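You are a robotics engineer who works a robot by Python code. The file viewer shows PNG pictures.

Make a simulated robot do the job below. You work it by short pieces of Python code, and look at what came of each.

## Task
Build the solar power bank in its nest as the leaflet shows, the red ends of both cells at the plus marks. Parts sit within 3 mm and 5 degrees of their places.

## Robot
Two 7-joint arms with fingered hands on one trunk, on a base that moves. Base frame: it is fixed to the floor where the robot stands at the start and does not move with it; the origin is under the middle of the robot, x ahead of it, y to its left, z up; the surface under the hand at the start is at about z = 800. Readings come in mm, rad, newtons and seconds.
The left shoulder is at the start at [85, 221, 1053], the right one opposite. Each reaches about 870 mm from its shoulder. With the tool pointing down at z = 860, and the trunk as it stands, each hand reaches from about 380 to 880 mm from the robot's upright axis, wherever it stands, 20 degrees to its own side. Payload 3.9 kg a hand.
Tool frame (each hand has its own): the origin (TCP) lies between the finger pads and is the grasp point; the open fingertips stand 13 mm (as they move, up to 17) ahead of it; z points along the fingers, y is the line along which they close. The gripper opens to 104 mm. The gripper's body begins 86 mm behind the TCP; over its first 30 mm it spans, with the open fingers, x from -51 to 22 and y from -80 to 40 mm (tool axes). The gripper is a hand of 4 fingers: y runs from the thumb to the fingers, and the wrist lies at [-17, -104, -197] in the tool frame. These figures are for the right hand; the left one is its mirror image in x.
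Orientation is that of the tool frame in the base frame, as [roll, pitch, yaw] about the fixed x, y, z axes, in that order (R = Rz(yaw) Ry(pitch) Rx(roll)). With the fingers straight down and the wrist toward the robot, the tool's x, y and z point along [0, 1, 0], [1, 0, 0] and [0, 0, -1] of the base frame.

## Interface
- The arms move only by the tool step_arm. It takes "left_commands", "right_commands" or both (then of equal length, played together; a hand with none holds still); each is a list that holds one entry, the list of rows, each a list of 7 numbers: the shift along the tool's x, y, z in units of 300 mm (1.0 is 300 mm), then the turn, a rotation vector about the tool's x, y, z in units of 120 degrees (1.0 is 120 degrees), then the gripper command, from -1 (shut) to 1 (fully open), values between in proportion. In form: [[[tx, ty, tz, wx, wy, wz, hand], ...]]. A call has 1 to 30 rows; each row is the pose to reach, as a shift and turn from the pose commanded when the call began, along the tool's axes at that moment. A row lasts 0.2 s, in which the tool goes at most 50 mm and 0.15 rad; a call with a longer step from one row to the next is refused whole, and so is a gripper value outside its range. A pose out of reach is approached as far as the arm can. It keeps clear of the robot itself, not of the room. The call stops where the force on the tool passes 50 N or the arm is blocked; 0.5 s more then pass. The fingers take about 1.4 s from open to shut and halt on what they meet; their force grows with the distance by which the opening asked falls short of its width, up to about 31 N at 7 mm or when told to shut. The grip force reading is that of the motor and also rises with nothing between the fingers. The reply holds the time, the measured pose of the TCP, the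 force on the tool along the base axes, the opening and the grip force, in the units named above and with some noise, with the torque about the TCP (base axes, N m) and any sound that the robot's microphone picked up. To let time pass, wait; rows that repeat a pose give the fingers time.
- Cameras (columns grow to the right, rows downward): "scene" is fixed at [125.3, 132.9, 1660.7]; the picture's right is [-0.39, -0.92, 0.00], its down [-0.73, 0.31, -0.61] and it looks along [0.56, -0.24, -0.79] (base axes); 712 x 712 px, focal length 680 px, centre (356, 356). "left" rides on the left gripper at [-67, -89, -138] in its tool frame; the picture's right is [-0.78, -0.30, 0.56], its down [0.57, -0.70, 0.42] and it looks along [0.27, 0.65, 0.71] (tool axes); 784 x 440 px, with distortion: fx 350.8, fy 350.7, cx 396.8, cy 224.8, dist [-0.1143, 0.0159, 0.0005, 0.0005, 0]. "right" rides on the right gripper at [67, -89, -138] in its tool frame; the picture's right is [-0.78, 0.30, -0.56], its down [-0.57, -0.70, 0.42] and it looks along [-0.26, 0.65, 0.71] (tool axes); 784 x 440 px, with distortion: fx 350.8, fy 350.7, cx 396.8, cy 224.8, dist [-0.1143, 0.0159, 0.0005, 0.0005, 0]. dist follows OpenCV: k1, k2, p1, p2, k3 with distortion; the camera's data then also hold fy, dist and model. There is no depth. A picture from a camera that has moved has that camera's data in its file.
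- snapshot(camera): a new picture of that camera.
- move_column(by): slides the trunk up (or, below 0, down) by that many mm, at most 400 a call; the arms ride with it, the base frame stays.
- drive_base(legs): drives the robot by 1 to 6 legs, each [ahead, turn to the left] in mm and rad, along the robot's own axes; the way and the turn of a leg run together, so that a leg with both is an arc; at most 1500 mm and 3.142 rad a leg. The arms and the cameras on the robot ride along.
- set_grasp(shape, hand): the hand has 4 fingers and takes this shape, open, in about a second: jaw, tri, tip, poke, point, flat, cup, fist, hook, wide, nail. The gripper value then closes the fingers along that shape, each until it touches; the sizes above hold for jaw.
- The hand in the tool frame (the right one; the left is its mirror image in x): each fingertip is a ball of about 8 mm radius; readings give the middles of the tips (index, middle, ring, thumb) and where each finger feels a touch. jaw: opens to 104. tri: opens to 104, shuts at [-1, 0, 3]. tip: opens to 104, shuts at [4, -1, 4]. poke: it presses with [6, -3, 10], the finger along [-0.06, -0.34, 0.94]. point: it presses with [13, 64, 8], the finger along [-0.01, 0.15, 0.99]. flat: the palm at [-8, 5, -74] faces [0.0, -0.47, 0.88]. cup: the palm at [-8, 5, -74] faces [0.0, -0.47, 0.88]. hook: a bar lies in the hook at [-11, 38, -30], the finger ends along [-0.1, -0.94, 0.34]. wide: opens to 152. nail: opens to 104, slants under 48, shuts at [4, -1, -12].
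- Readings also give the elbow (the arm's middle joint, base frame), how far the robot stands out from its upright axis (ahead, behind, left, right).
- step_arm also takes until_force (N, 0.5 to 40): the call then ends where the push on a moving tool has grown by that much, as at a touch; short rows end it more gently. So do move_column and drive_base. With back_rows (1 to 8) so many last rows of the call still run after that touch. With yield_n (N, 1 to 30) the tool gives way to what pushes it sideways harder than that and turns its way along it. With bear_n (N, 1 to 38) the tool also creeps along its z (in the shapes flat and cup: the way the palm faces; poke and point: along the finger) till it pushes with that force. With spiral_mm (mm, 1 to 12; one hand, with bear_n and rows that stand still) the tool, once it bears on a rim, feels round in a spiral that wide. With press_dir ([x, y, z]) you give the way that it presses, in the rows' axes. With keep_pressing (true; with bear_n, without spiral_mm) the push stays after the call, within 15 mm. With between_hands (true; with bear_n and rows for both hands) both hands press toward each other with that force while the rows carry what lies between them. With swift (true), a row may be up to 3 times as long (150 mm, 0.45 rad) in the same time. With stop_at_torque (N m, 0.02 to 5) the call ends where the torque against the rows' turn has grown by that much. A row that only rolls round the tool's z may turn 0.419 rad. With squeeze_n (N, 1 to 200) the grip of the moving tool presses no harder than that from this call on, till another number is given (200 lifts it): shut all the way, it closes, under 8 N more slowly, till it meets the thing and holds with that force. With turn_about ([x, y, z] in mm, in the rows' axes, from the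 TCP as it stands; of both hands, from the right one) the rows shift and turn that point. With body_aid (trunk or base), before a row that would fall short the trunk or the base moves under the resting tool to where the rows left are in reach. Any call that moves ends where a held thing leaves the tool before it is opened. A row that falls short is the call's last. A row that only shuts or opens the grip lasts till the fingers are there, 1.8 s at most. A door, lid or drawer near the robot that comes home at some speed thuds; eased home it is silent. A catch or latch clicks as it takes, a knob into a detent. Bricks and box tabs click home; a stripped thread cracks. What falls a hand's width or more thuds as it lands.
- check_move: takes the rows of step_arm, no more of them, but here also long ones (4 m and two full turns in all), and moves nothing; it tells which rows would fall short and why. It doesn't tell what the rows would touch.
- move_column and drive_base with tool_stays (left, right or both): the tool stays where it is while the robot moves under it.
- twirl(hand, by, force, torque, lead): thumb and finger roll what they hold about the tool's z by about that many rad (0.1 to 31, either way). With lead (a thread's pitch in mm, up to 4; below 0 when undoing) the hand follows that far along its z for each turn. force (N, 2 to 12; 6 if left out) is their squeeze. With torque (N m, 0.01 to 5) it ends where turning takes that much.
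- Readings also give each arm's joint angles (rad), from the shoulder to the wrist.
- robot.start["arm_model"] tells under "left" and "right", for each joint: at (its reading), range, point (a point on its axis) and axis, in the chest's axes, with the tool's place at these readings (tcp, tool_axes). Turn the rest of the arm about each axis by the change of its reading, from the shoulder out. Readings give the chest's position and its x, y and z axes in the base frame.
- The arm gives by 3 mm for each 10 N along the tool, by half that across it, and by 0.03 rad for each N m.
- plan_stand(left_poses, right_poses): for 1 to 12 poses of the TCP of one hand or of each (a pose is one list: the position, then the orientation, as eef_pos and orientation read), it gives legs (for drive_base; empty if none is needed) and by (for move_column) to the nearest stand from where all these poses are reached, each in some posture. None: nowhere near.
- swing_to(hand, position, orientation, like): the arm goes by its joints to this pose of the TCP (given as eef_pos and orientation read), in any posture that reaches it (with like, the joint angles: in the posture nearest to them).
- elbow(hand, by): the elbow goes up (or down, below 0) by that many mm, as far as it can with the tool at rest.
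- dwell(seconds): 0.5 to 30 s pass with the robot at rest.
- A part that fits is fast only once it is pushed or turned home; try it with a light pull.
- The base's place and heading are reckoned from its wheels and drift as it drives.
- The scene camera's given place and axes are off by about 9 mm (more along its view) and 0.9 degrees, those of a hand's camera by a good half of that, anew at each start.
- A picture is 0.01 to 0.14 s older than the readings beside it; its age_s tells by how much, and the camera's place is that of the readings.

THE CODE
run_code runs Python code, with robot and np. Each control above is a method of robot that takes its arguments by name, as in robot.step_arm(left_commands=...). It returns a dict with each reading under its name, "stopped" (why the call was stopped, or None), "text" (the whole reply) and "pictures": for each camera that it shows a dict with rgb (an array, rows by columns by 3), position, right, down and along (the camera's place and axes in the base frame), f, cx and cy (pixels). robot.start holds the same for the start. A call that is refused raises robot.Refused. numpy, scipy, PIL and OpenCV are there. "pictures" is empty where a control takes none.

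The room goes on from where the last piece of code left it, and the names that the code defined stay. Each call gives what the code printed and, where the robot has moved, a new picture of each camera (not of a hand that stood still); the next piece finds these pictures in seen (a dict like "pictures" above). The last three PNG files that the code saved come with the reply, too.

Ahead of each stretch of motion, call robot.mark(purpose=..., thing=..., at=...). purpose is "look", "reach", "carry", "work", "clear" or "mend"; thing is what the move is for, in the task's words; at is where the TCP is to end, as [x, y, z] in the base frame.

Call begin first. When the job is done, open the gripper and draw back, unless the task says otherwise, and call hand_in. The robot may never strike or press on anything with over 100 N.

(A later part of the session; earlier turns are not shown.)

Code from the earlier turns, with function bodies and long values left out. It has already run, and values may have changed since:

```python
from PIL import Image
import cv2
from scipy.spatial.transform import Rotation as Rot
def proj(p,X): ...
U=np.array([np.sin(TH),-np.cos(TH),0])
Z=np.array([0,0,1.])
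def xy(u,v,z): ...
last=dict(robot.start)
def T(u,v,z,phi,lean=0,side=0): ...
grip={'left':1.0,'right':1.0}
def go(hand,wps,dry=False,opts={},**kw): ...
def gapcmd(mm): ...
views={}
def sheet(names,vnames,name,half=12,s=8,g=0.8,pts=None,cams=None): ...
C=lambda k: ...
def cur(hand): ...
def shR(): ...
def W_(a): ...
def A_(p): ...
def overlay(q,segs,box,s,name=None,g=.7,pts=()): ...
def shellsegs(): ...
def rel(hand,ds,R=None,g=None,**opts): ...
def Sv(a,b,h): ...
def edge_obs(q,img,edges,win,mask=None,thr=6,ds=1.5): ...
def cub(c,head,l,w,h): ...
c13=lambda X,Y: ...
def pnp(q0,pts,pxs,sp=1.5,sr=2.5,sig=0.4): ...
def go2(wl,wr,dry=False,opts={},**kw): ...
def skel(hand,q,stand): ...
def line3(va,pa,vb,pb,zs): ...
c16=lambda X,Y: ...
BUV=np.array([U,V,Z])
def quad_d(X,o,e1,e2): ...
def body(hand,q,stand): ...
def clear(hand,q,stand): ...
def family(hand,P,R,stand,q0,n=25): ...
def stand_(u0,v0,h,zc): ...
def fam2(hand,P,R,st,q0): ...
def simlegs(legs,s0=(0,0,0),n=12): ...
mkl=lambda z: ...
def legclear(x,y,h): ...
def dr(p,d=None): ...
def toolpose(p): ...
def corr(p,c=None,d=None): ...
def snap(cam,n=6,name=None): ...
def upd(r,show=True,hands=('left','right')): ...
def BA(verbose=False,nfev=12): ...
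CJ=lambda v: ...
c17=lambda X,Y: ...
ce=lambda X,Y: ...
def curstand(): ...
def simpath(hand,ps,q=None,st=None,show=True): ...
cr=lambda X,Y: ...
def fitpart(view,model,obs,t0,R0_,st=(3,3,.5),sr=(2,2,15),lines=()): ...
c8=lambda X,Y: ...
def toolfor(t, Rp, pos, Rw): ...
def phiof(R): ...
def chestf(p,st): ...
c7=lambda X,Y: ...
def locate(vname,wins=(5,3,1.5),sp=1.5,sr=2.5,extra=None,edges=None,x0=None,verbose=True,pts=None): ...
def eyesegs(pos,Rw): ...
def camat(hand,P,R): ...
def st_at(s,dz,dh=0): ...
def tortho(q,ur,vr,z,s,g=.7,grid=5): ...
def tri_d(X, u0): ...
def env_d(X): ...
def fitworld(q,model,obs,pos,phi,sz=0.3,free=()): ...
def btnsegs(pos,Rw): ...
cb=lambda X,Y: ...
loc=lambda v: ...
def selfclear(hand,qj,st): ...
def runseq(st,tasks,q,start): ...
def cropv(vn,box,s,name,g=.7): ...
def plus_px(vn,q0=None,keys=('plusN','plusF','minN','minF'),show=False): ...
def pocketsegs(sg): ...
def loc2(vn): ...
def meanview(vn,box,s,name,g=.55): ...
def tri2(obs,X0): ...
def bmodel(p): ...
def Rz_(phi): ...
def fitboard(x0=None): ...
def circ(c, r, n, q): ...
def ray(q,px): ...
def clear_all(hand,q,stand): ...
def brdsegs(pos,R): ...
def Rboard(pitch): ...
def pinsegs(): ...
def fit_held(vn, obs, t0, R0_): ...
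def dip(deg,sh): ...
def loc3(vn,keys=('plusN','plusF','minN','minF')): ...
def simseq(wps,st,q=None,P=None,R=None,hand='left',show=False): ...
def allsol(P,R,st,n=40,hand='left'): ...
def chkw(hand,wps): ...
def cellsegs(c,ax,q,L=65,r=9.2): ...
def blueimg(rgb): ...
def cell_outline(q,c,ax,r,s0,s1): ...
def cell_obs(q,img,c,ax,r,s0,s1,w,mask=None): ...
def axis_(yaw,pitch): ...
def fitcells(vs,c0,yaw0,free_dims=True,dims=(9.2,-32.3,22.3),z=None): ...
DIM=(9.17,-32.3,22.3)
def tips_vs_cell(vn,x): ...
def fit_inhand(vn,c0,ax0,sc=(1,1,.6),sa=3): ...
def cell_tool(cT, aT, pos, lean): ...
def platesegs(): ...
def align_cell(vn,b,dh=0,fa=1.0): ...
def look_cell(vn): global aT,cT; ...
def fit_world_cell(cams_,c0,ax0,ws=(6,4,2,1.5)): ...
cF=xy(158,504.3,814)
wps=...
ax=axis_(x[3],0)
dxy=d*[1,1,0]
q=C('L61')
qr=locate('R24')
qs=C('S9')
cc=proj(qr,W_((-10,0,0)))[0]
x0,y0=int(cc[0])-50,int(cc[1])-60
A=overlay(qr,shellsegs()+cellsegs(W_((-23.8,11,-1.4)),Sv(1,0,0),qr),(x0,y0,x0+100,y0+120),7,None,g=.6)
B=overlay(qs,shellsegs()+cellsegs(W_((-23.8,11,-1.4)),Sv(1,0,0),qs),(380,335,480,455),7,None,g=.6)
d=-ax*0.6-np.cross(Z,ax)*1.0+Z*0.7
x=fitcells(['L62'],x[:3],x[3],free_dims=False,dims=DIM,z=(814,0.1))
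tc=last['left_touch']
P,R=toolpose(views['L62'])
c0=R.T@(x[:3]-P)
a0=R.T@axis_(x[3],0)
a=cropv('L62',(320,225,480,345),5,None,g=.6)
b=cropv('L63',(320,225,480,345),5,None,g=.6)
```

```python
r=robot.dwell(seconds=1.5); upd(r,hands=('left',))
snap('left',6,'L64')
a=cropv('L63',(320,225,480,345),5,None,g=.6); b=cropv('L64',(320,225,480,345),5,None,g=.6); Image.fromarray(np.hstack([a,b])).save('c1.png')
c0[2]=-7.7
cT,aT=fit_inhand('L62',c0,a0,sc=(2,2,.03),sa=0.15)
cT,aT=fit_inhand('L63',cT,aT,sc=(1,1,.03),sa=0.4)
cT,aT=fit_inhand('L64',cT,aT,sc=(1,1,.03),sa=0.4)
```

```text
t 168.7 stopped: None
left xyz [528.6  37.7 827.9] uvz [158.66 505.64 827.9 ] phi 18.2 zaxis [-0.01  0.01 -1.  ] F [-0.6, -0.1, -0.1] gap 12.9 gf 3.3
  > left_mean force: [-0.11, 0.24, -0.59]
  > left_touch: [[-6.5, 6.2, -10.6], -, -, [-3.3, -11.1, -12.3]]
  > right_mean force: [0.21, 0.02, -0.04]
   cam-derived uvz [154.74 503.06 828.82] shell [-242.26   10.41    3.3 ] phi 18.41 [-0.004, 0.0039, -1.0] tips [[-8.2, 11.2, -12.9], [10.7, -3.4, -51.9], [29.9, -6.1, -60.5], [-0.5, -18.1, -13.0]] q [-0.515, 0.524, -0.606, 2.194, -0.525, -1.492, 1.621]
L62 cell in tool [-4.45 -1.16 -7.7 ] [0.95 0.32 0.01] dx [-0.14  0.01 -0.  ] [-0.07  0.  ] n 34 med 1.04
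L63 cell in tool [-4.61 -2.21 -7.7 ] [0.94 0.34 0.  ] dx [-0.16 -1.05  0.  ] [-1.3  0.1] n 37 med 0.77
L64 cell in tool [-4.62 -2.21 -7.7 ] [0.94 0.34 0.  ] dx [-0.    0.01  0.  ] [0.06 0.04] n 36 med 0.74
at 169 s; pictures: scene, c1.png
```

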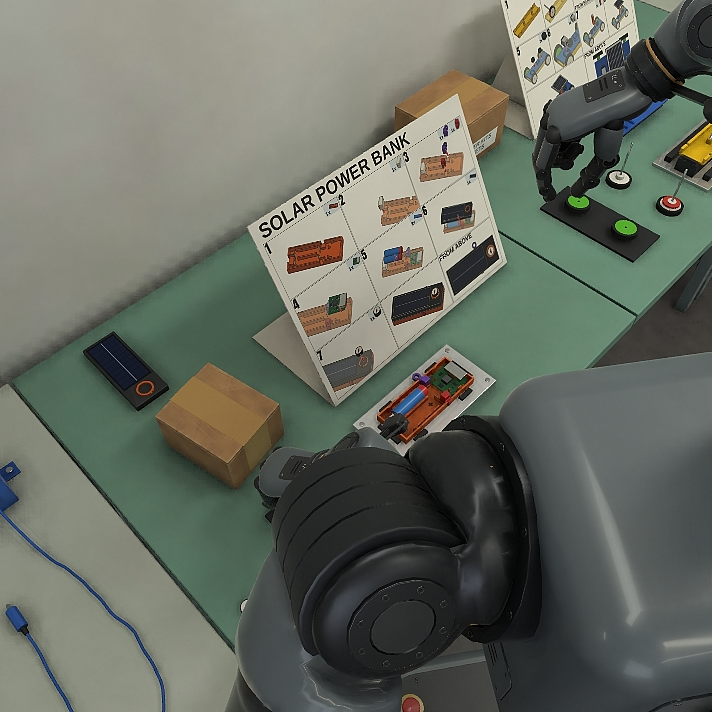

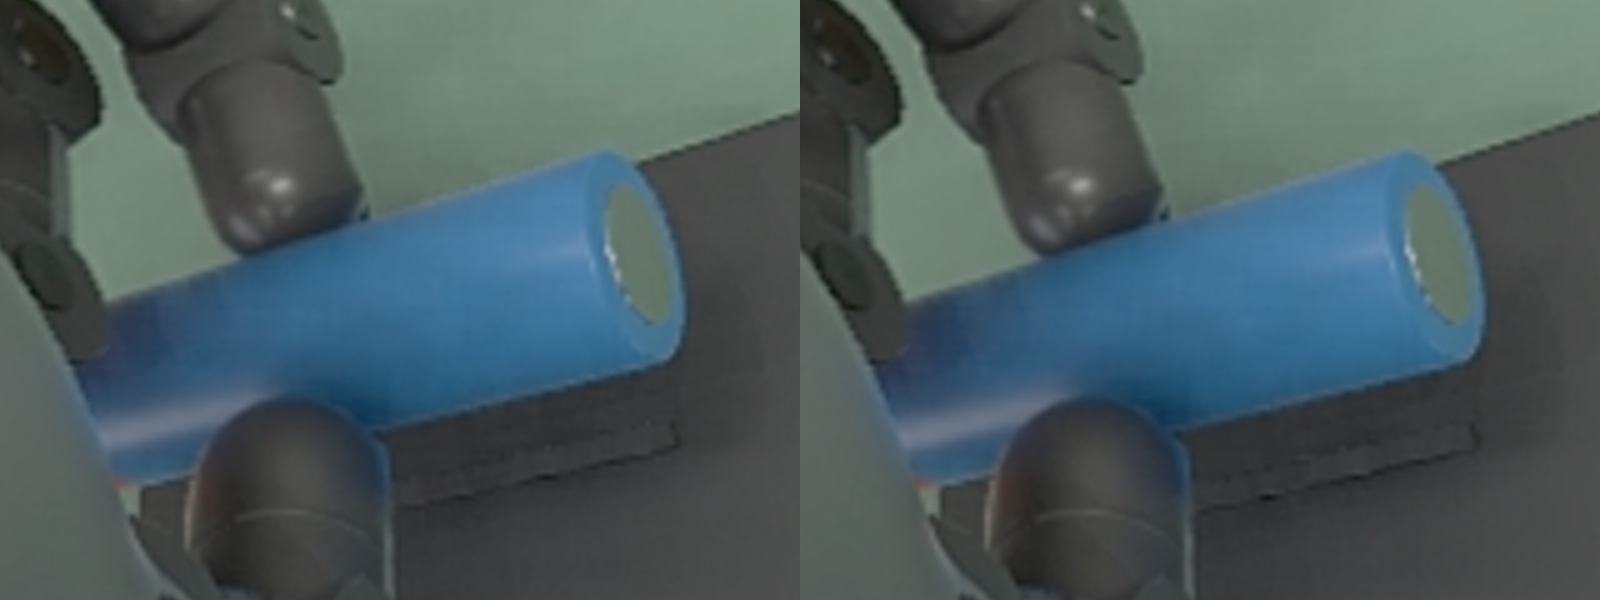

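```python
Pp,Rp=cell_tool(cT,aT,W_((-23.6,-11,15)),-10); print(A_(Pp),phiof(Rp),shR().T@Rp[:,2])
wps=[T(215,500,846,6),T(325,492,860,-62),T(362,486,860,-125,-5),(Pp+Z*14,Rp),(Pp,Rp)]
ps=go('left',wps,dry=True,smooth=0.5,step=30,astep=0.125); o=simpath('left',ps); print([round(selfclear('left',oo[2],curstand())) for oo in o])
print([(A_(p[0]+p[1]@cT)).round().tolist() for p in ps][::2])
r=go('left',wps,smooth=0.5,step=30,astep=0.125)
def look_cell(vn):
    global cT,aT
    snap('left',6,vn); q=locate(vn,wins=(8,4,2,1.5))
    cT,aT=fit_inhand(vn,cT,aT,sc=(1,1,.03),sa=0.5)
    Pt,Rt=views[vn]['tooltrue']; print('cell',A_(Pt+Rt@cT),(shR().T@Rt@aT).round(3))
    overlay(q,shellsegs()+platesegs()+cellsegs(Pt+Rt@cT,Rt@aT,q),(310,205,550,385),5,'c1.png',g=.6)
look_cell('L65')
```

```text
[-18.49 -10.16   7.34] -159.836766335733 [ 0.    0.17 -0.98]
27 rows; every row is in reach
left min clear (37, 'box', 'fing') end (67, 'leaflet', 'thumb') maxerr 0.3 q_end [ 0.8   0.85 -1.25  1.86  1.47 -1.06 -1.17]
[14, 11, 10, 14, 19, 24, 31, 39, 48, 58, 68, 80, 91, 102, 113, 125, 136, 135, 133, 131, 128, 125, 122, 119, 116, 113, 111]
[[-224.0, 9.0, 15.0], [-175.0, 5.0, 28.0], [-151.0, 2.0, 32.0], [-129.0, -0.0, 34.0], [-107.0, -3.0, 37.0], [-86.0, -5.0, 40.0], [-69.0, -7.0, 42.0], [-62.0, -8.0, 42.0], [-55.0, -9.0, 42.0], [-47.0, -9.0, 42.0], [-40.0, -10.0, 42.0], [-33.0, -10.0, 37.0], [-27.0, -11.0, 32.0], [-24.0, -11.0, 15.0]]
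t 174.6 stopped: None
left xyz [ 590.3 -177.1  835.3] uvz [381.12 484.32 835.3 ] phi -160.1 zaxis [ 0.17  0.06 -0.98] F [0.3, 0.4, -0.5] gap 11.9 gf 3.5
  > left_touch: [[-6.0, 6.3, -9.9], -, -, [-1.6, -10.7, -9.7]]
  > left joints allow a turn about the tool's z of: [3.491, -3.142]
   cam-derived uvz [377.9  484.77 834.78] shell [-19.14  -8.37   9.25] phi -160.05 [0.1679, 0.0619, -0.9839] tips [[-8.2, 11.2, -12.9], [11.5, -3.4, -53.0], [29.8, -6.8, -61.0], [-0.1, -17.2, -13.3]] q [0.798, 0.857, -1.246, 1.868, 1.459, -1.068, -1.173]
L65 n 138 rms px 0.45 ptres [] dx [-1.86 -0.83 -0.15 -0.44  0.53 -0.02] tool in shell [-19.02 -10.5    9.14] read [-19.14  -8.37   9.25]
L65 cell in tool [-4.99 -2.91 -7.7 ] [0.94 0.34 0.04] dx [-0.38 -0.7   0.  ] [-0.16 -2.07] n 42 med 0.36
cell [-24.74 -10.82  16.88] [ 1.   -0.   -0.04]
at 175 s; pictures: scene, left, c1.png
```

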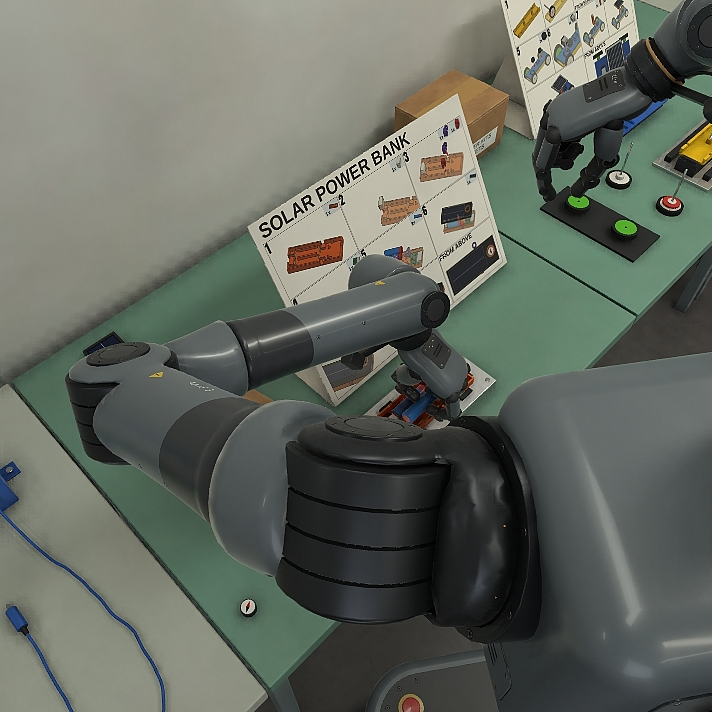

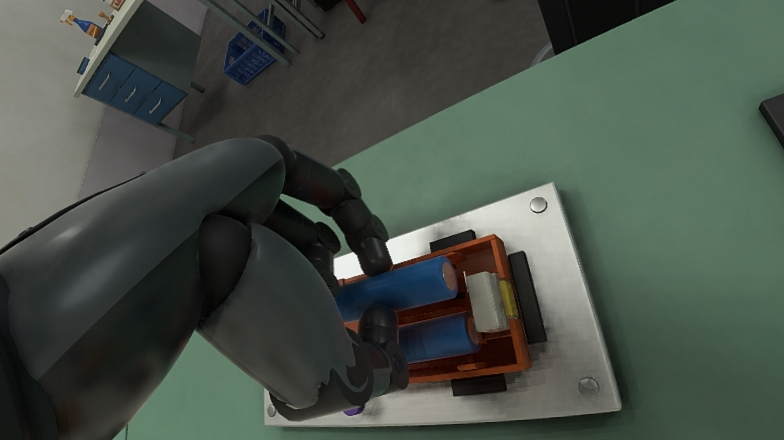

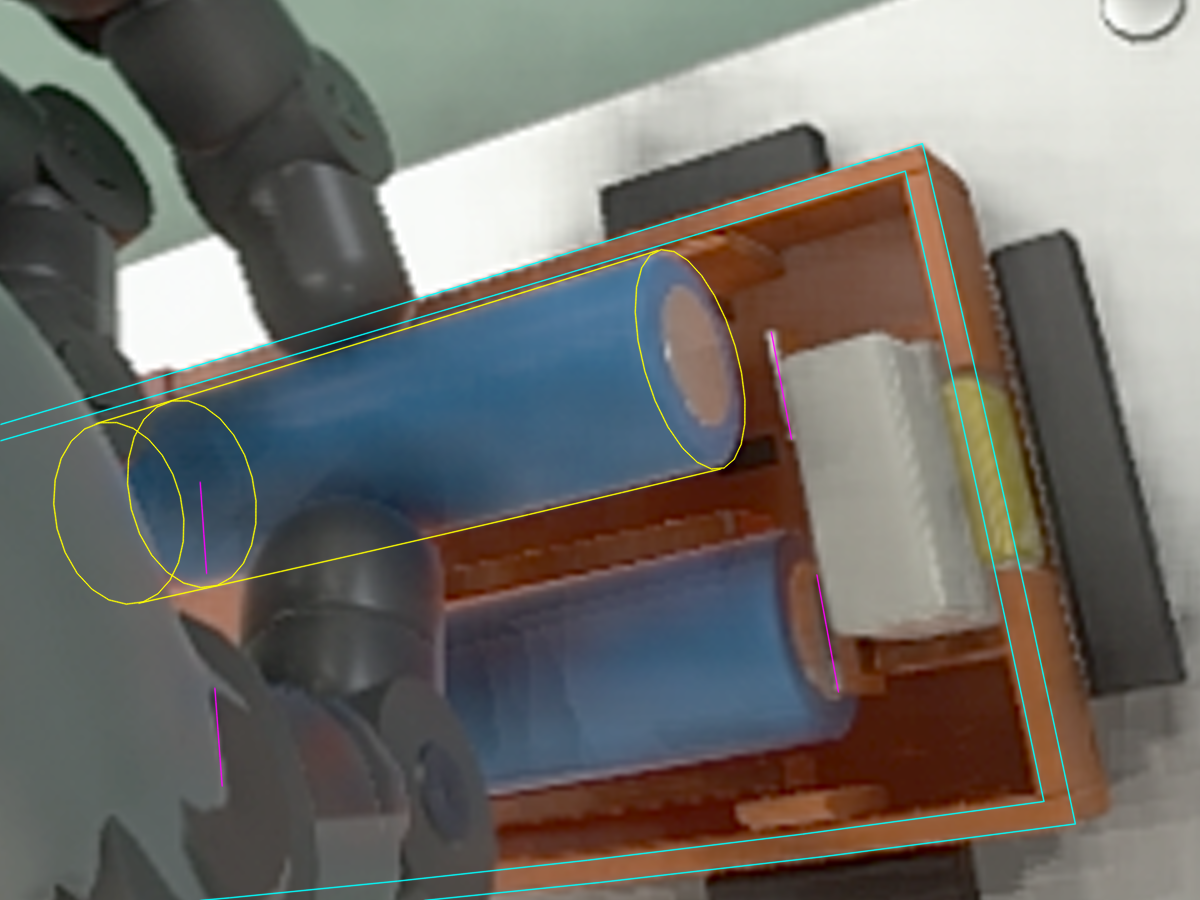

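```python
cT[2]=-6.7; cT,aT=fit_inhand('L65',cT,aT,sc=(1,1,.03),sa=0.3)
Pt,Rt=views['L65']['tooltrue']; e=np.array([-23.5,-11,0])-A_(Pt+Rt@cT); print(e)
d=Sv(e[0],e[1],0)
r=rel('left',[d*0.7-Z*1.5,d-Z*3.2,d-Z*5,d-Z*6.8,d-Z*8.6,d-Z*10.4,d-Z*12],until_force=2.0)
look_cell('L66')
```

```text
L65 cell in tool [-4.76 -2.34 -6.7 ] [0.94 0.34 0.04] dx [ 0.24  0.57 -0.  ] [ 0.   -0.02] n 43 med 0.34
[  0.82   0.09 -15.82]
t 176.7 stopped: stopped in row 7 (left hand): the force on the tool changed by as much as was asked; the commanded pose now lies on the row's line, as far along as the tool got
left xyz [ 590.8 -178.6  825.4] uvz [382.7  484.23 825.4 ] phi -160.0 zaxis [ 0.17  0.06 -0.98] F [-0.6, 0.4, 0.7] gap 12.5 gf 4.4
  > left_touch: [[-6.9, 8.0, -9.2], -, -, [-2.5, -10.6, -11.4]]
  > left joints allow a turn about the tool's z of: [3.491, -2.967]
  > stopped in row 7 (left hand): the force on the tool changed by as much as was asked; the commanded pose now lies on the row's line, as far along as the tool got
   cam-derived uvz [379.27 485.06 824.8 ] shell [-17.77  -8.09  -0.73] phi -159.85 [0.1663, 0.0613, -0.9842] tips [[-8.2, 11.2, -12.9], [10.8, -2.4, -52.8], [29.8, -6.8, -61.0], [-0.1, -17.2, -13.3]] q [0.789, 0.84, -1.253, 1.841, 1.45, -1.058, -1.185]
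L66 n 124 rms px 0.47 ptres [] dx [-2.13 -0.71  0.16 -0.16  0.43 -1.1 ] tool in shell [-17.94 -10.49  -0.55] read [-17.77  -8.09  -0.73]
L66 cell in tool [-4.65 -1.77 -6.7 ] [0.94 0.34 0.04] dx [ 0.11  0.57 -0.  ] [-0.16 -0.2 ] n 38 med 0.49
cell [-22.94 -11.58   6.04] [ 1.    0.   -0.04]
at 177 s; pictures: scene, left, c1.png
```

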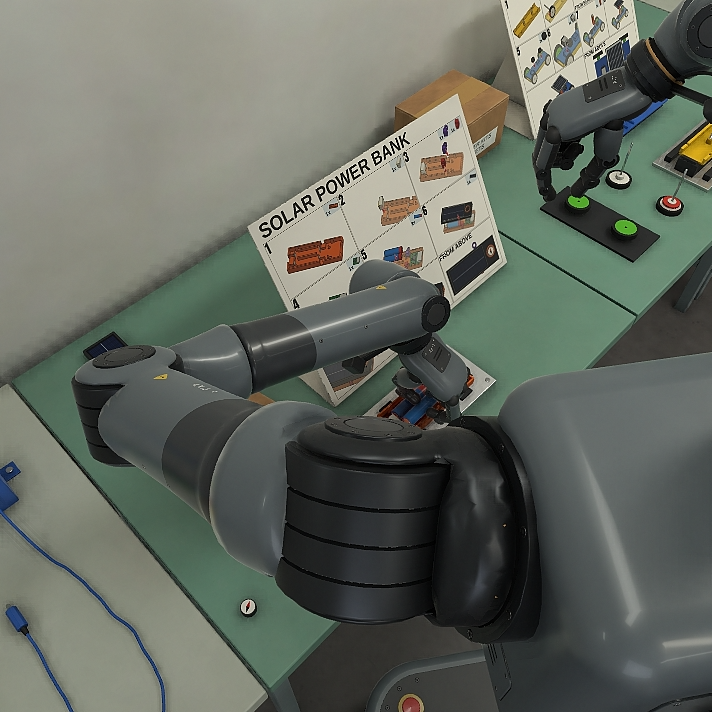

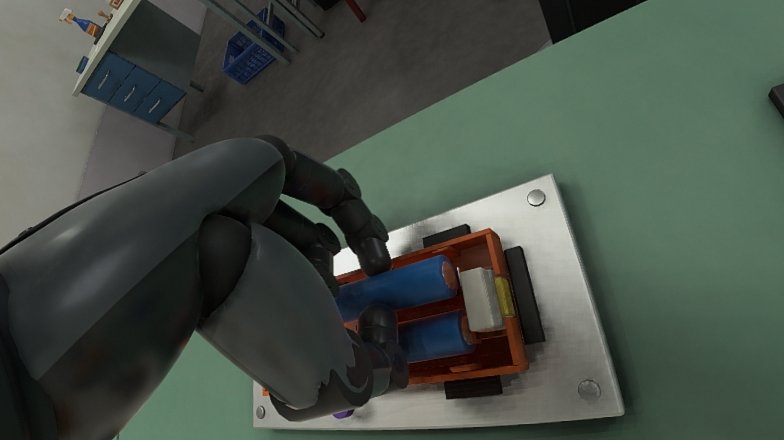

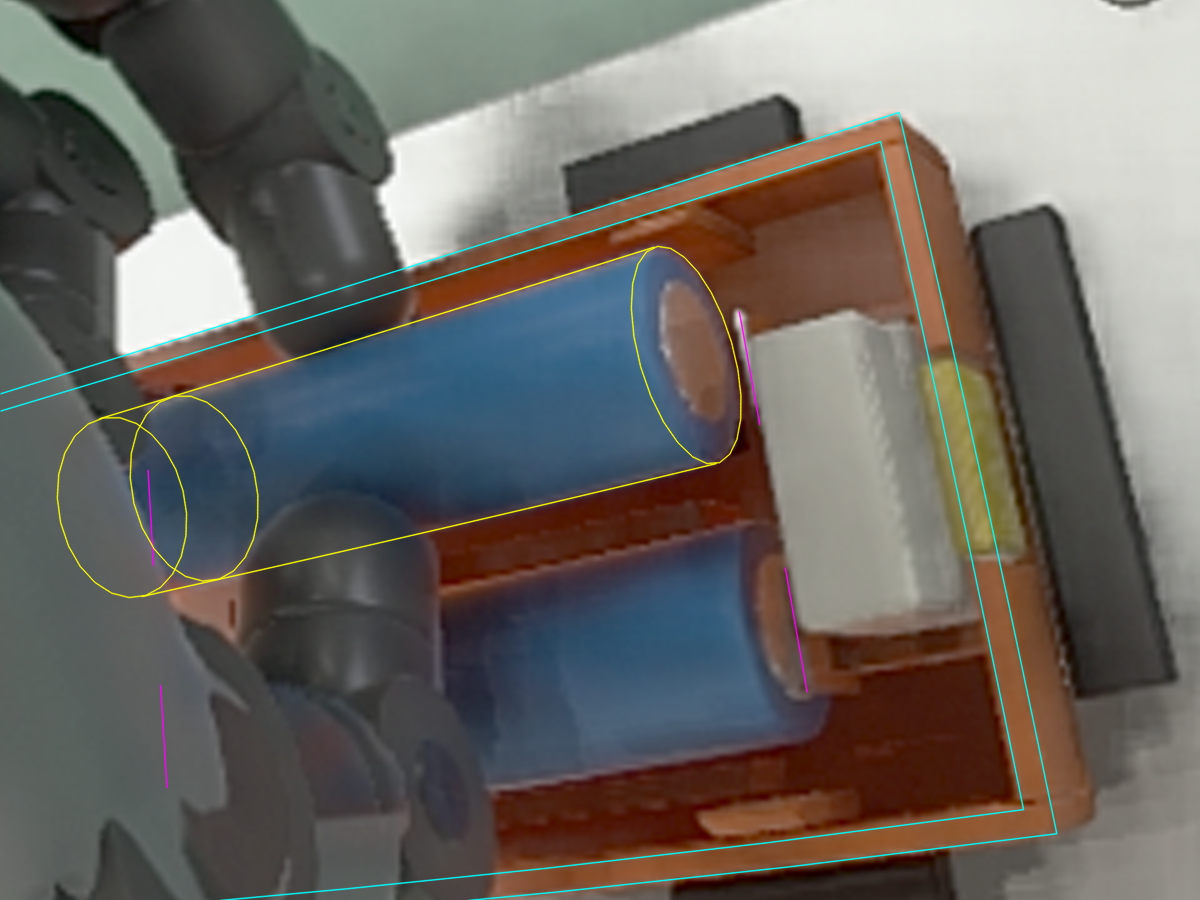

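```python
d=Sv(-0.6,0.3,0); g0=grip['left']; g=gapcmd(19)
robot.mark(purpose='clear',thing='second cell',at=list(map(float,cur('left')[0]+Z*17)))
r=rel('left',[d-Z*0.5,d-Z*0.5,d,d+Z*3,d+Z*10,d+Z*17],g=[g0,g,g,g,g,g])
snap('left',6,'L67'); snap('scene',6,'S10'); q=locate('L67',wins=(8,4,2,1.5)); qs=C('S10')
c,a=fit_world_cell([q,qs],W_((-23.5,-11,5.5)),Sv(1,0,0),ws=(3,2,1.5))
A=overlay(q,shellsegs()+platesegs()+cellsegs(c,a,q),(340,225,540,375),5,None,g=.6)
B=overlay(qs,shellsegs()+platesegs()+cellsegs(c,a,qs),(385,370,460,445),10,None,g=.6); Image.fromarray(np.hstack([A,B])).save('c1.png')
```

```text
t 178.9 stopped: None
left xyz [ 591.5 -177.6  841.5] uvz [382.03 485.25 841.5 ] phi -160.0 zaxis [ 0.17  0.06 -0.98] F [-0.2, -0.2, 0.4] gap 20.2 gf 0.1
  > left joints allow a turn about the tool's z of: [3.491, -3.142]
   cam-derived uvz [377.66 484.24 841.76] shell [-19.39  -8.9   16.23] phi -159.89 [0.1682, 0.0606, -0.9839] tips [[-8.4, 15.9, -11.6], [10.8, -3.0, -45.7], [30.1, -6.4, -55.4], [-1.4, -17.7, -13.2]] q [0.801, 0.867, -1.236, 1.885, 1.464, -1.079, -1.166]
L67 n 136 rms px 0.38 ptres [] dx [-0.89 -0.7  -0.07 -0.23  0.26 -0.52] tool in shell [-19.06 -10.08  16.18] read [-19.39  -8.9   16.23]
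centre [-23.77 -10.34   5.12] axis [1.   0.04 0.  ] ends [-56.04 -11.72   5.02] [ 8.5  -8.95  5.22] [39, 35]
at 179 s; pictures: scene, left, c1.png
```

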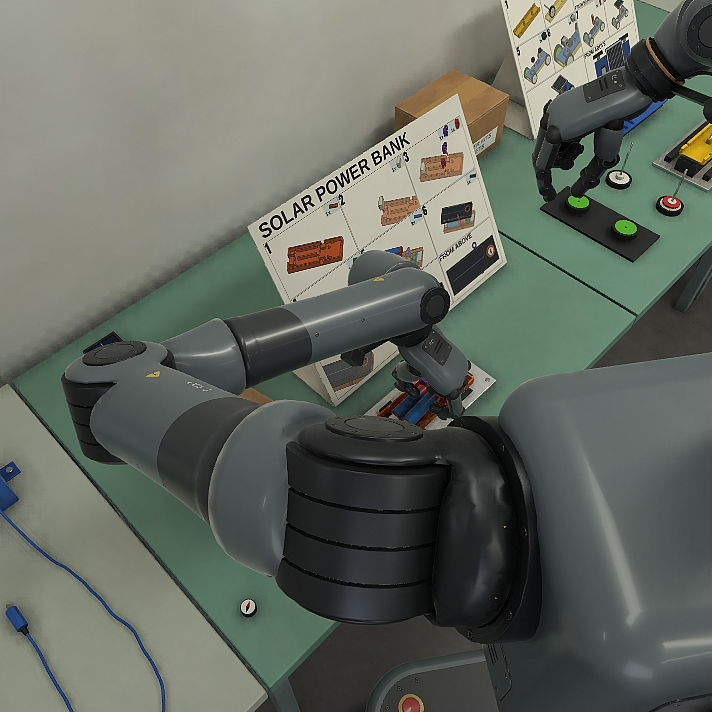

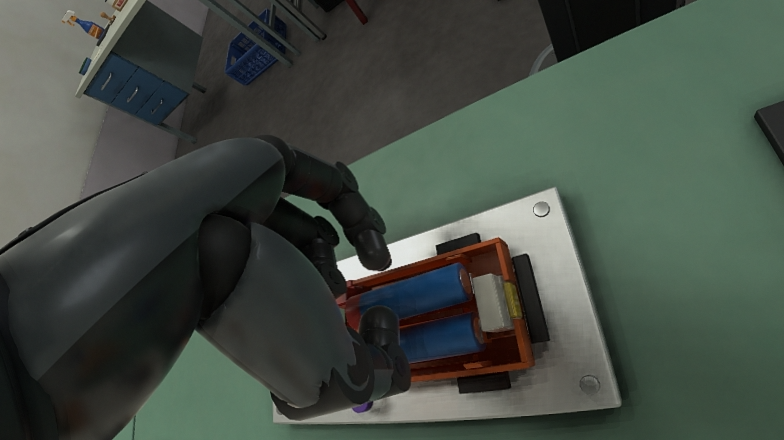

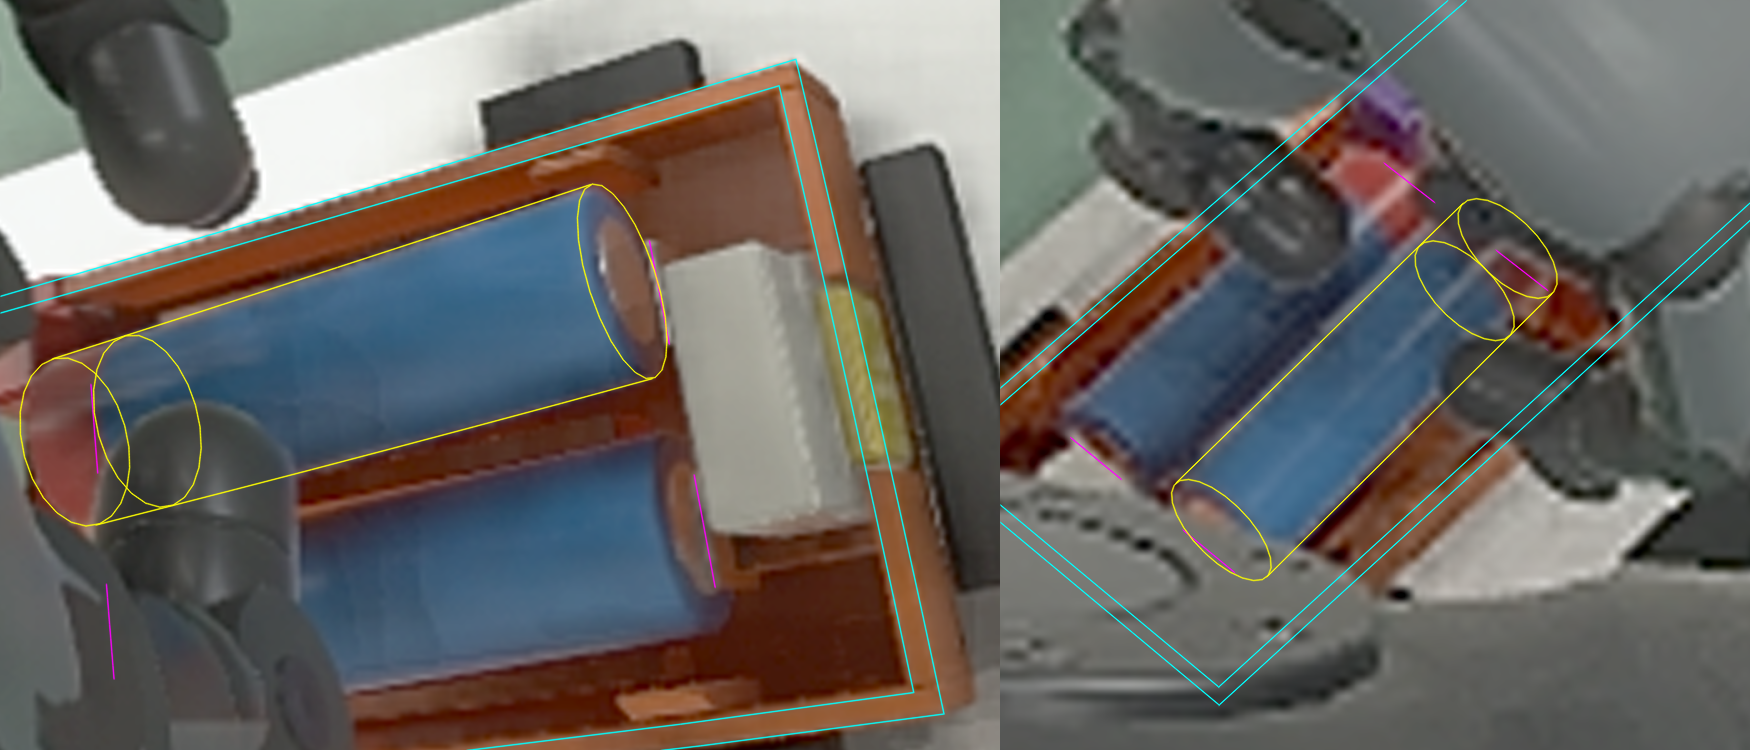

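```python
P0,R0_=cur('left'); Pt,Rt=views['L67']['tooltrue']
m0=np.array([-4.0,-2.0,-12.3]); mid=Pt+Rt@m0; print(A_(mid))
dR=Rot.from_rotvec(-np.radians(6)*Sv(1,0,0)).as_matrix(); Rn=dR@R0_; print(shR().T@Rn[:,2])
tgt=W_((-23.8,-11,26.5)); d=tgt-dR@Rt@m0-Pt
robot.mark(purpose='work',thing='second cell',at=list(map(float,P0+d-Z*11)))
g=gapcmd(3)
Rm=Rot.from_rotvec(-np.radians(3.5)*Sv(1,0,0)).as_matrix()@R0_
r=rel('left',[d*0.5,d*0.9,d],R=[Rm,Rn,Rn],g=[gapcmd(10),g,g],squeeze_n=12)
r=rel('left',[-Z*k for k in (3,6,9,12,15,18,21,23)],until_force=12)
snap('left',6,'L68'); snap('scene',6,'S11'); q=locate('L68',wins=(8,4,2,1.5))
overlay(q,shellsegs()+platesegs()+cellsegs(W_((-23.8,-11,-1.4)),Sv(1,0,0),q),(320,205,560,385),5,'c1.png',g=.6);
```

```text
[-23.58 -11.75  28.35]
[ 0.01  0.07 -1.  ]
t 180.0 stopped: None
left xyz [ 591.3 -177.3  839. ] uvz [381.68 485.18 839.  ] phi -160.3 zaxis [ 0.07  0.02 -1.  ] F [-0.8, -0.5, 0.6] gap 4.8 gf 0.0
  > left joints allow a turn about the tool's z of: [2.967, -3.316]
   cam-derived uvz [379.74 485.56 839.56] shell [-17.31  -7.59  14.04] phi -160.13 [0.0697, 0.021, -0.9973] tips [[-7.5, 8.2, -11.6], [10.8, -3.0, -45.7], [30.7, -7.2, -53.3], [-0.9, -12.7, -13.0]] q [0.789, 0.843, -1.19, 1.796, 1.613, -1.112, -1.276]
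t 181.8 stopped: stopped in row 7 (left hand): the force on the tool changed by as much as was asked; the commanded pose now lies on the row's line, as far along as the tool got
left xyz [ 592.1 -177.9  829.5] uvz [382.53 485.7  829.5 ] phi -160.4 zaxis [ 0.07  0.02 -1.  ] F [0.2, -0.1, -0.1] gap 2.1 gf 8.2
  > left joints allow a turn about the tool's z of: [3.142, -3.316]
  > stopped in row 7 (left hand): the force on the tool changed by as much as was asked; the commanded pose now lies on the row's line, as far along as the tool got
   cam-derived uvz [379.77 485.28 829.89] shell [-17.28  -7.87   4.37] phi -160.19 [0.0679, 0.0227, -0.9974] tips [[-7.9, 5.1, -13.5], [10.7, -2.6, -51.3], [30.0, -5.0, -58.5], [-0.2, -7.1, -15.7]] q [0.78, 0.827, -1.196, 1.77, 1.604, -1.105, -1.29]
L68 n 130 rms px 0.33 ptres [] dx [-0.93  0.4  -0.68  0.27  0.04 -2.37] tool in shell [-18.14  -8.8    3.66] read [-17.28  -7.87   4.37]
at 182 s; pictures: scene, left, c1.png
```

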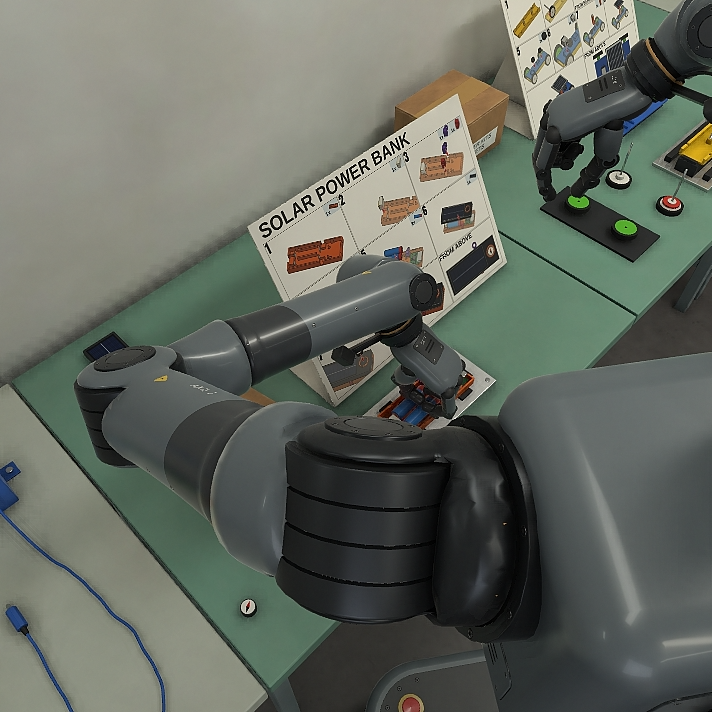

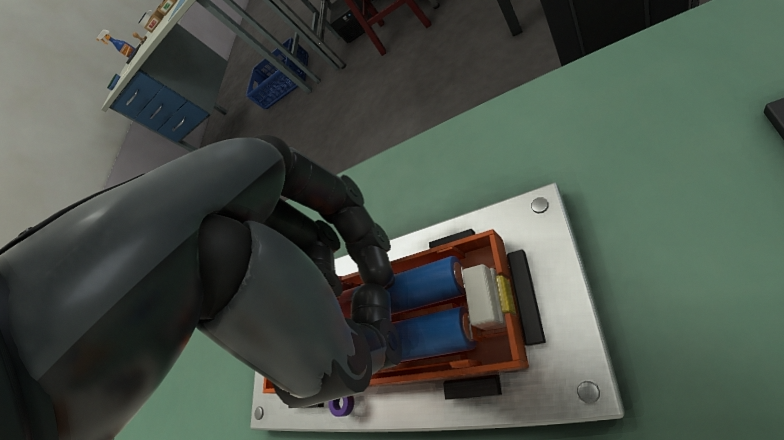

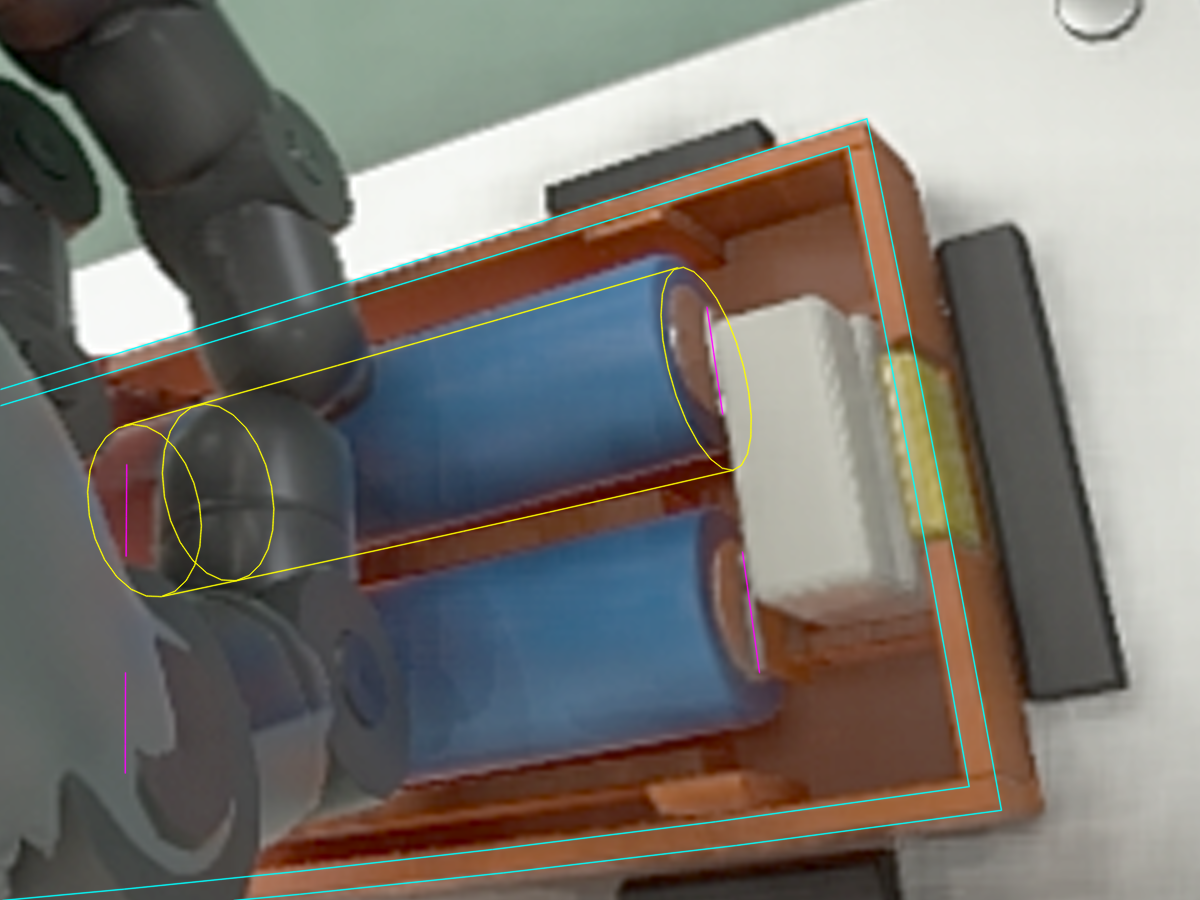

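```python
d=Sv(-8,-0.8,0)
r=rel('left',[Z*3+d*0.3,Z*4+d],g=gapcmd(2))
r=rel('left',[-Z*k for k in (3,6,9,12,15,18,21,23)],until_force=18)
snap('left',6,'L69'); snap('scene',6,'S12'); q=locate('L69',wins=(8,4,2,1.5))
overlay(q,shellsegs()+platesegs()+cellsegs(W_((-23.8,-11,-1.4)),Sv(1,0,0),q),(300,205,540,385),5,'c1.png',g=.6);
```

```text
t 182.7 stopped: None
left xyz [ 586.6 -170.8  834.3] uvz [373.9  483.18 834.3 ] phi -160.3 zaxis [ 0.07  0.02 -1.  ] F [0.1, 0.2, 0.2] gap 0.3 gf 12.5
  > left joints allow a turn about the tool's z of: [3.316, -3.316]
   cam-derived uvz [372.03 483.66 833.9 ] shell [-25.02  -9.47   8.38] phi -160.12 [0.0707, 0.0224, -0.9972] tips [[-8.9, 3.9, -13.2], [10.7, -2.6, -51.3], [29.5, -7.0, -58.8], [-0.6, -5.2, -15.6]] q [0.771, 0.857, -1.19, 1.812, 1.602, -1.103, -1.279]
t 184.6 stopped: stopped in row 7 (left hand): the force on the tool changed by as much as was asked; the commanded pose now lies on the row's line, as far along as the tool got
left xyz [ 587.2 -172.3  826.6] uvz [375.52 483.19 826.6 ] phi -160.4 zaxis [ 0.07  0.02 -1.  ] F [1.1, -1.1, 2.3] gap 0.3 gf 12.2
  > left joints allow a turn about the tool's z of: [3.316, -3.142]
  > heard: snap
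  > stopped in row 7 (left hand): the force on the tool changed by as much as was asked; the commanded pose now lies on the row's line, as far along as the tool got
   cam-derived uvz [371.71 482.28 825.98] shell [-25.34 -10.85   0.46] phi -160.27 [0.0699, 0.0206, -0.9973] tips [[-8.0, 3.3, -13.5], [10.8, -2.0, -57.2], [29.8, -5.4, -64.2], [-0.6, -5.2, -15.6]] q [0.761, 0.843, -1.194, 1.789, 1.593, -1.1, -1.295]
L69 n 111 rms px 0.37 ptres [] dx [-0.04  0.1   0.34  0.11 -0.1  -1.6 ] tool in shell [-25.53 -10.99   0.79] read [-25.34 -10.85   0.46]
at 185 s; pictures: scene, left, c1.png
```

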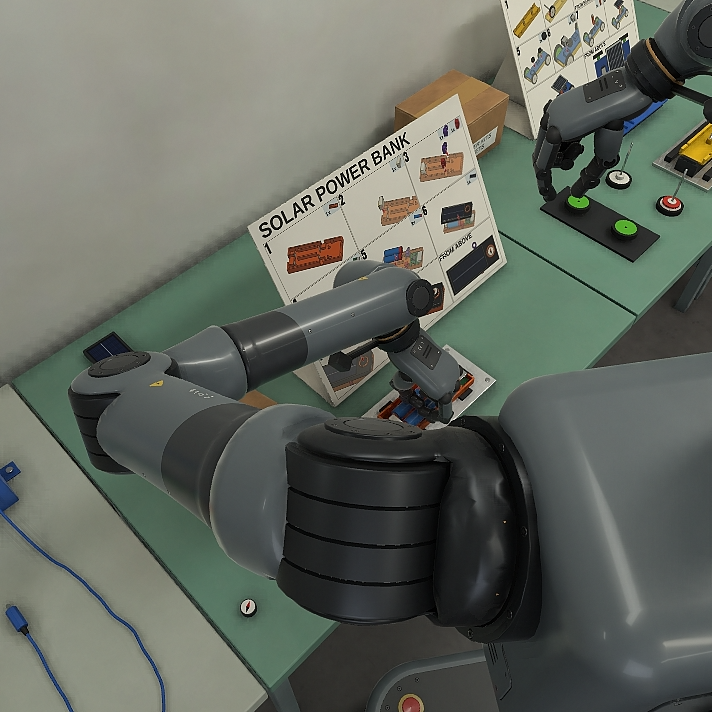

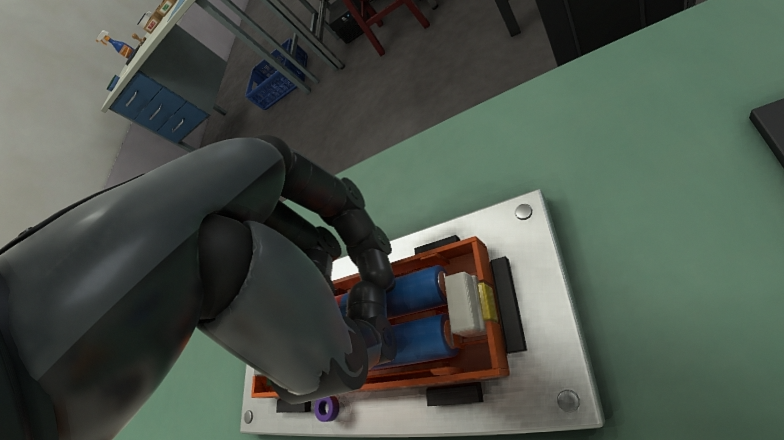

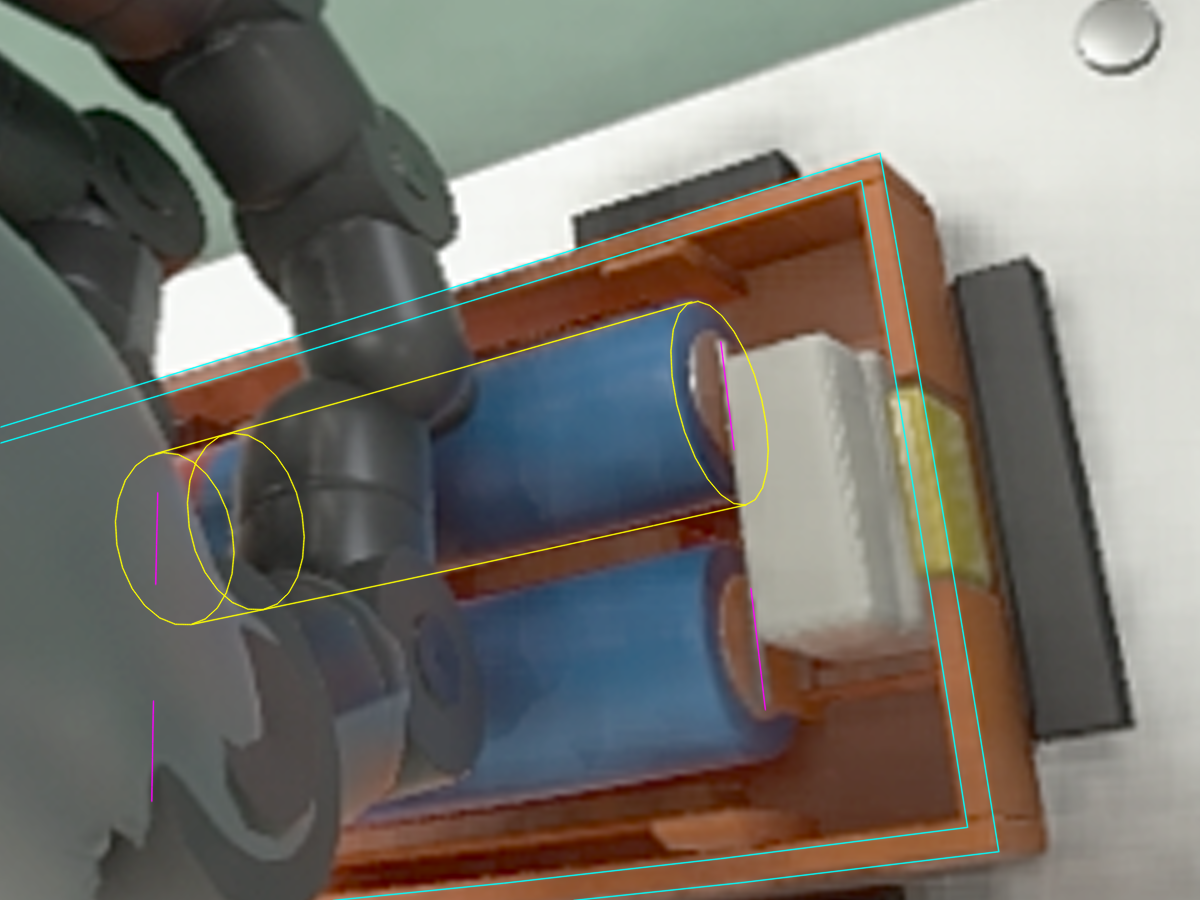

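```python
X=xy(108,870,812); cands=[]
for vn,v in views.items():
    q_=C(vn); d=X-q_['position']
    if (d@q_['along'])/np.linalg.norm(d)<0.5: continue
    c=proj(q_,X)[0]; H,W=q_['rgb'].shape[:2]
    if 5<c[0]<W-5 and 5<c[1]<H-5:
        px=q_['rgb'][int(c[1]),int(c[0])].astype(int)
        if px[2]>px[0]+8: cands.append(vn); print(vn,c.round(),round(np.linalg.norm(d)),(BUV@d/np.linalg.norm(d)).round(2),px)
ims=[]
for vn in cands[:8]:
    im=tortho(C(vn),(50,170),(770,970),812,3.2,grid=10); cv2.putText(im,vn,(30,620),0,0.6,(255,255,0),1); ims.append(im)
while len(ims)%4: ims.append(np.zeros_like(ims[0]))
Image.fromarray(np.vstack([np.hstack(ims[i:i+4]) for i in range(0,len(ims),4)])).save('c1.png')
cropv('S9',(70,320,180,425),9,'c2.png',g=.5)
pts={'hNL':W_((57.8,16,0)),'hNR':W_((57.8,-16,0)),'bNR':W_((27.1,-22,-7.1)),'oR':W_((35.1,-14,-7.1)),'cNL':W_((39.3,5.6,-0.3))}
cams={'L49':views['L49']['loc'],'R24':views['R24']['loc'],'S9':C('S9')}
org=sheet(list(pts),list(cams),'c3.png',half=10,s=12,g=.6,pts=pts,cams=cams)
```

```text
L0 [406. 149.] 604 [ 0.18  0.76 -0.62] [22 27 41]
S0 [117. 367.] 1110 [ 0.16  0.63 -0.76] [22 27 41]
S1 [117. 367.] 1110 [ 0.16  0.63 -0.76] [21 26 41]
L4 [274. 116.] 571 [-0.54  0.77 -0.34] [45 48 56]
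L5 [259. 107.] 564 [-0.54  0.79 -0.3 ] [51 54 60]
L6 [252. 100.] 561 [-0.55  0.79 -0.27] [57 60 66]
L10 [250. 100.] 560 [-0.55  0.79 -0.27] [55 59 64]
L11 [250. 101.] 561 [-0.55  0.79 -0.27] [56 60 65]
L13 [281. 126.] 579 [-0.53  0.77 -0.36] [42 45 53]
S2 [117. 367.] 1110 [ 0.16  0.63 -0.76] [22 27 42]
S3 [117. 367.] 1110 [ 0.16  0.63 -0.76] [22 27 42]
R15 [339. 101.] 904 [-0.55  0.57 -0.61] [24 29 44]
S5 [117. 367.] 1110 [ 0.16  0.63 -0.76] [21 26 41]
R17 [420.  38.] 765 [-0.59  0.7  -0.39] [40 44 53]
R20 [421.  40.] 764 [-0.59  0.7  -0.39] [39 42 50]
S6 [117. 367.] 1110 [ 0.16  0.63 -0.76] [21 25 38]
R22 [411.  51.] 776 [-0.58  0.69 -0.42] [36 39 48]
S8 [117. 367.] 1110 [ 0.16  0.63 -0.76] [22 27 41]
R24 [376.  96.] 846 [-0.54  0.64 -0.56] [26 31 44]
S9 [117. 367.] 1110 [ 0.16  0.63 -0.76] [21 26 41]
at 185 s; pictures: c1.png, c2.png, c3.png
```

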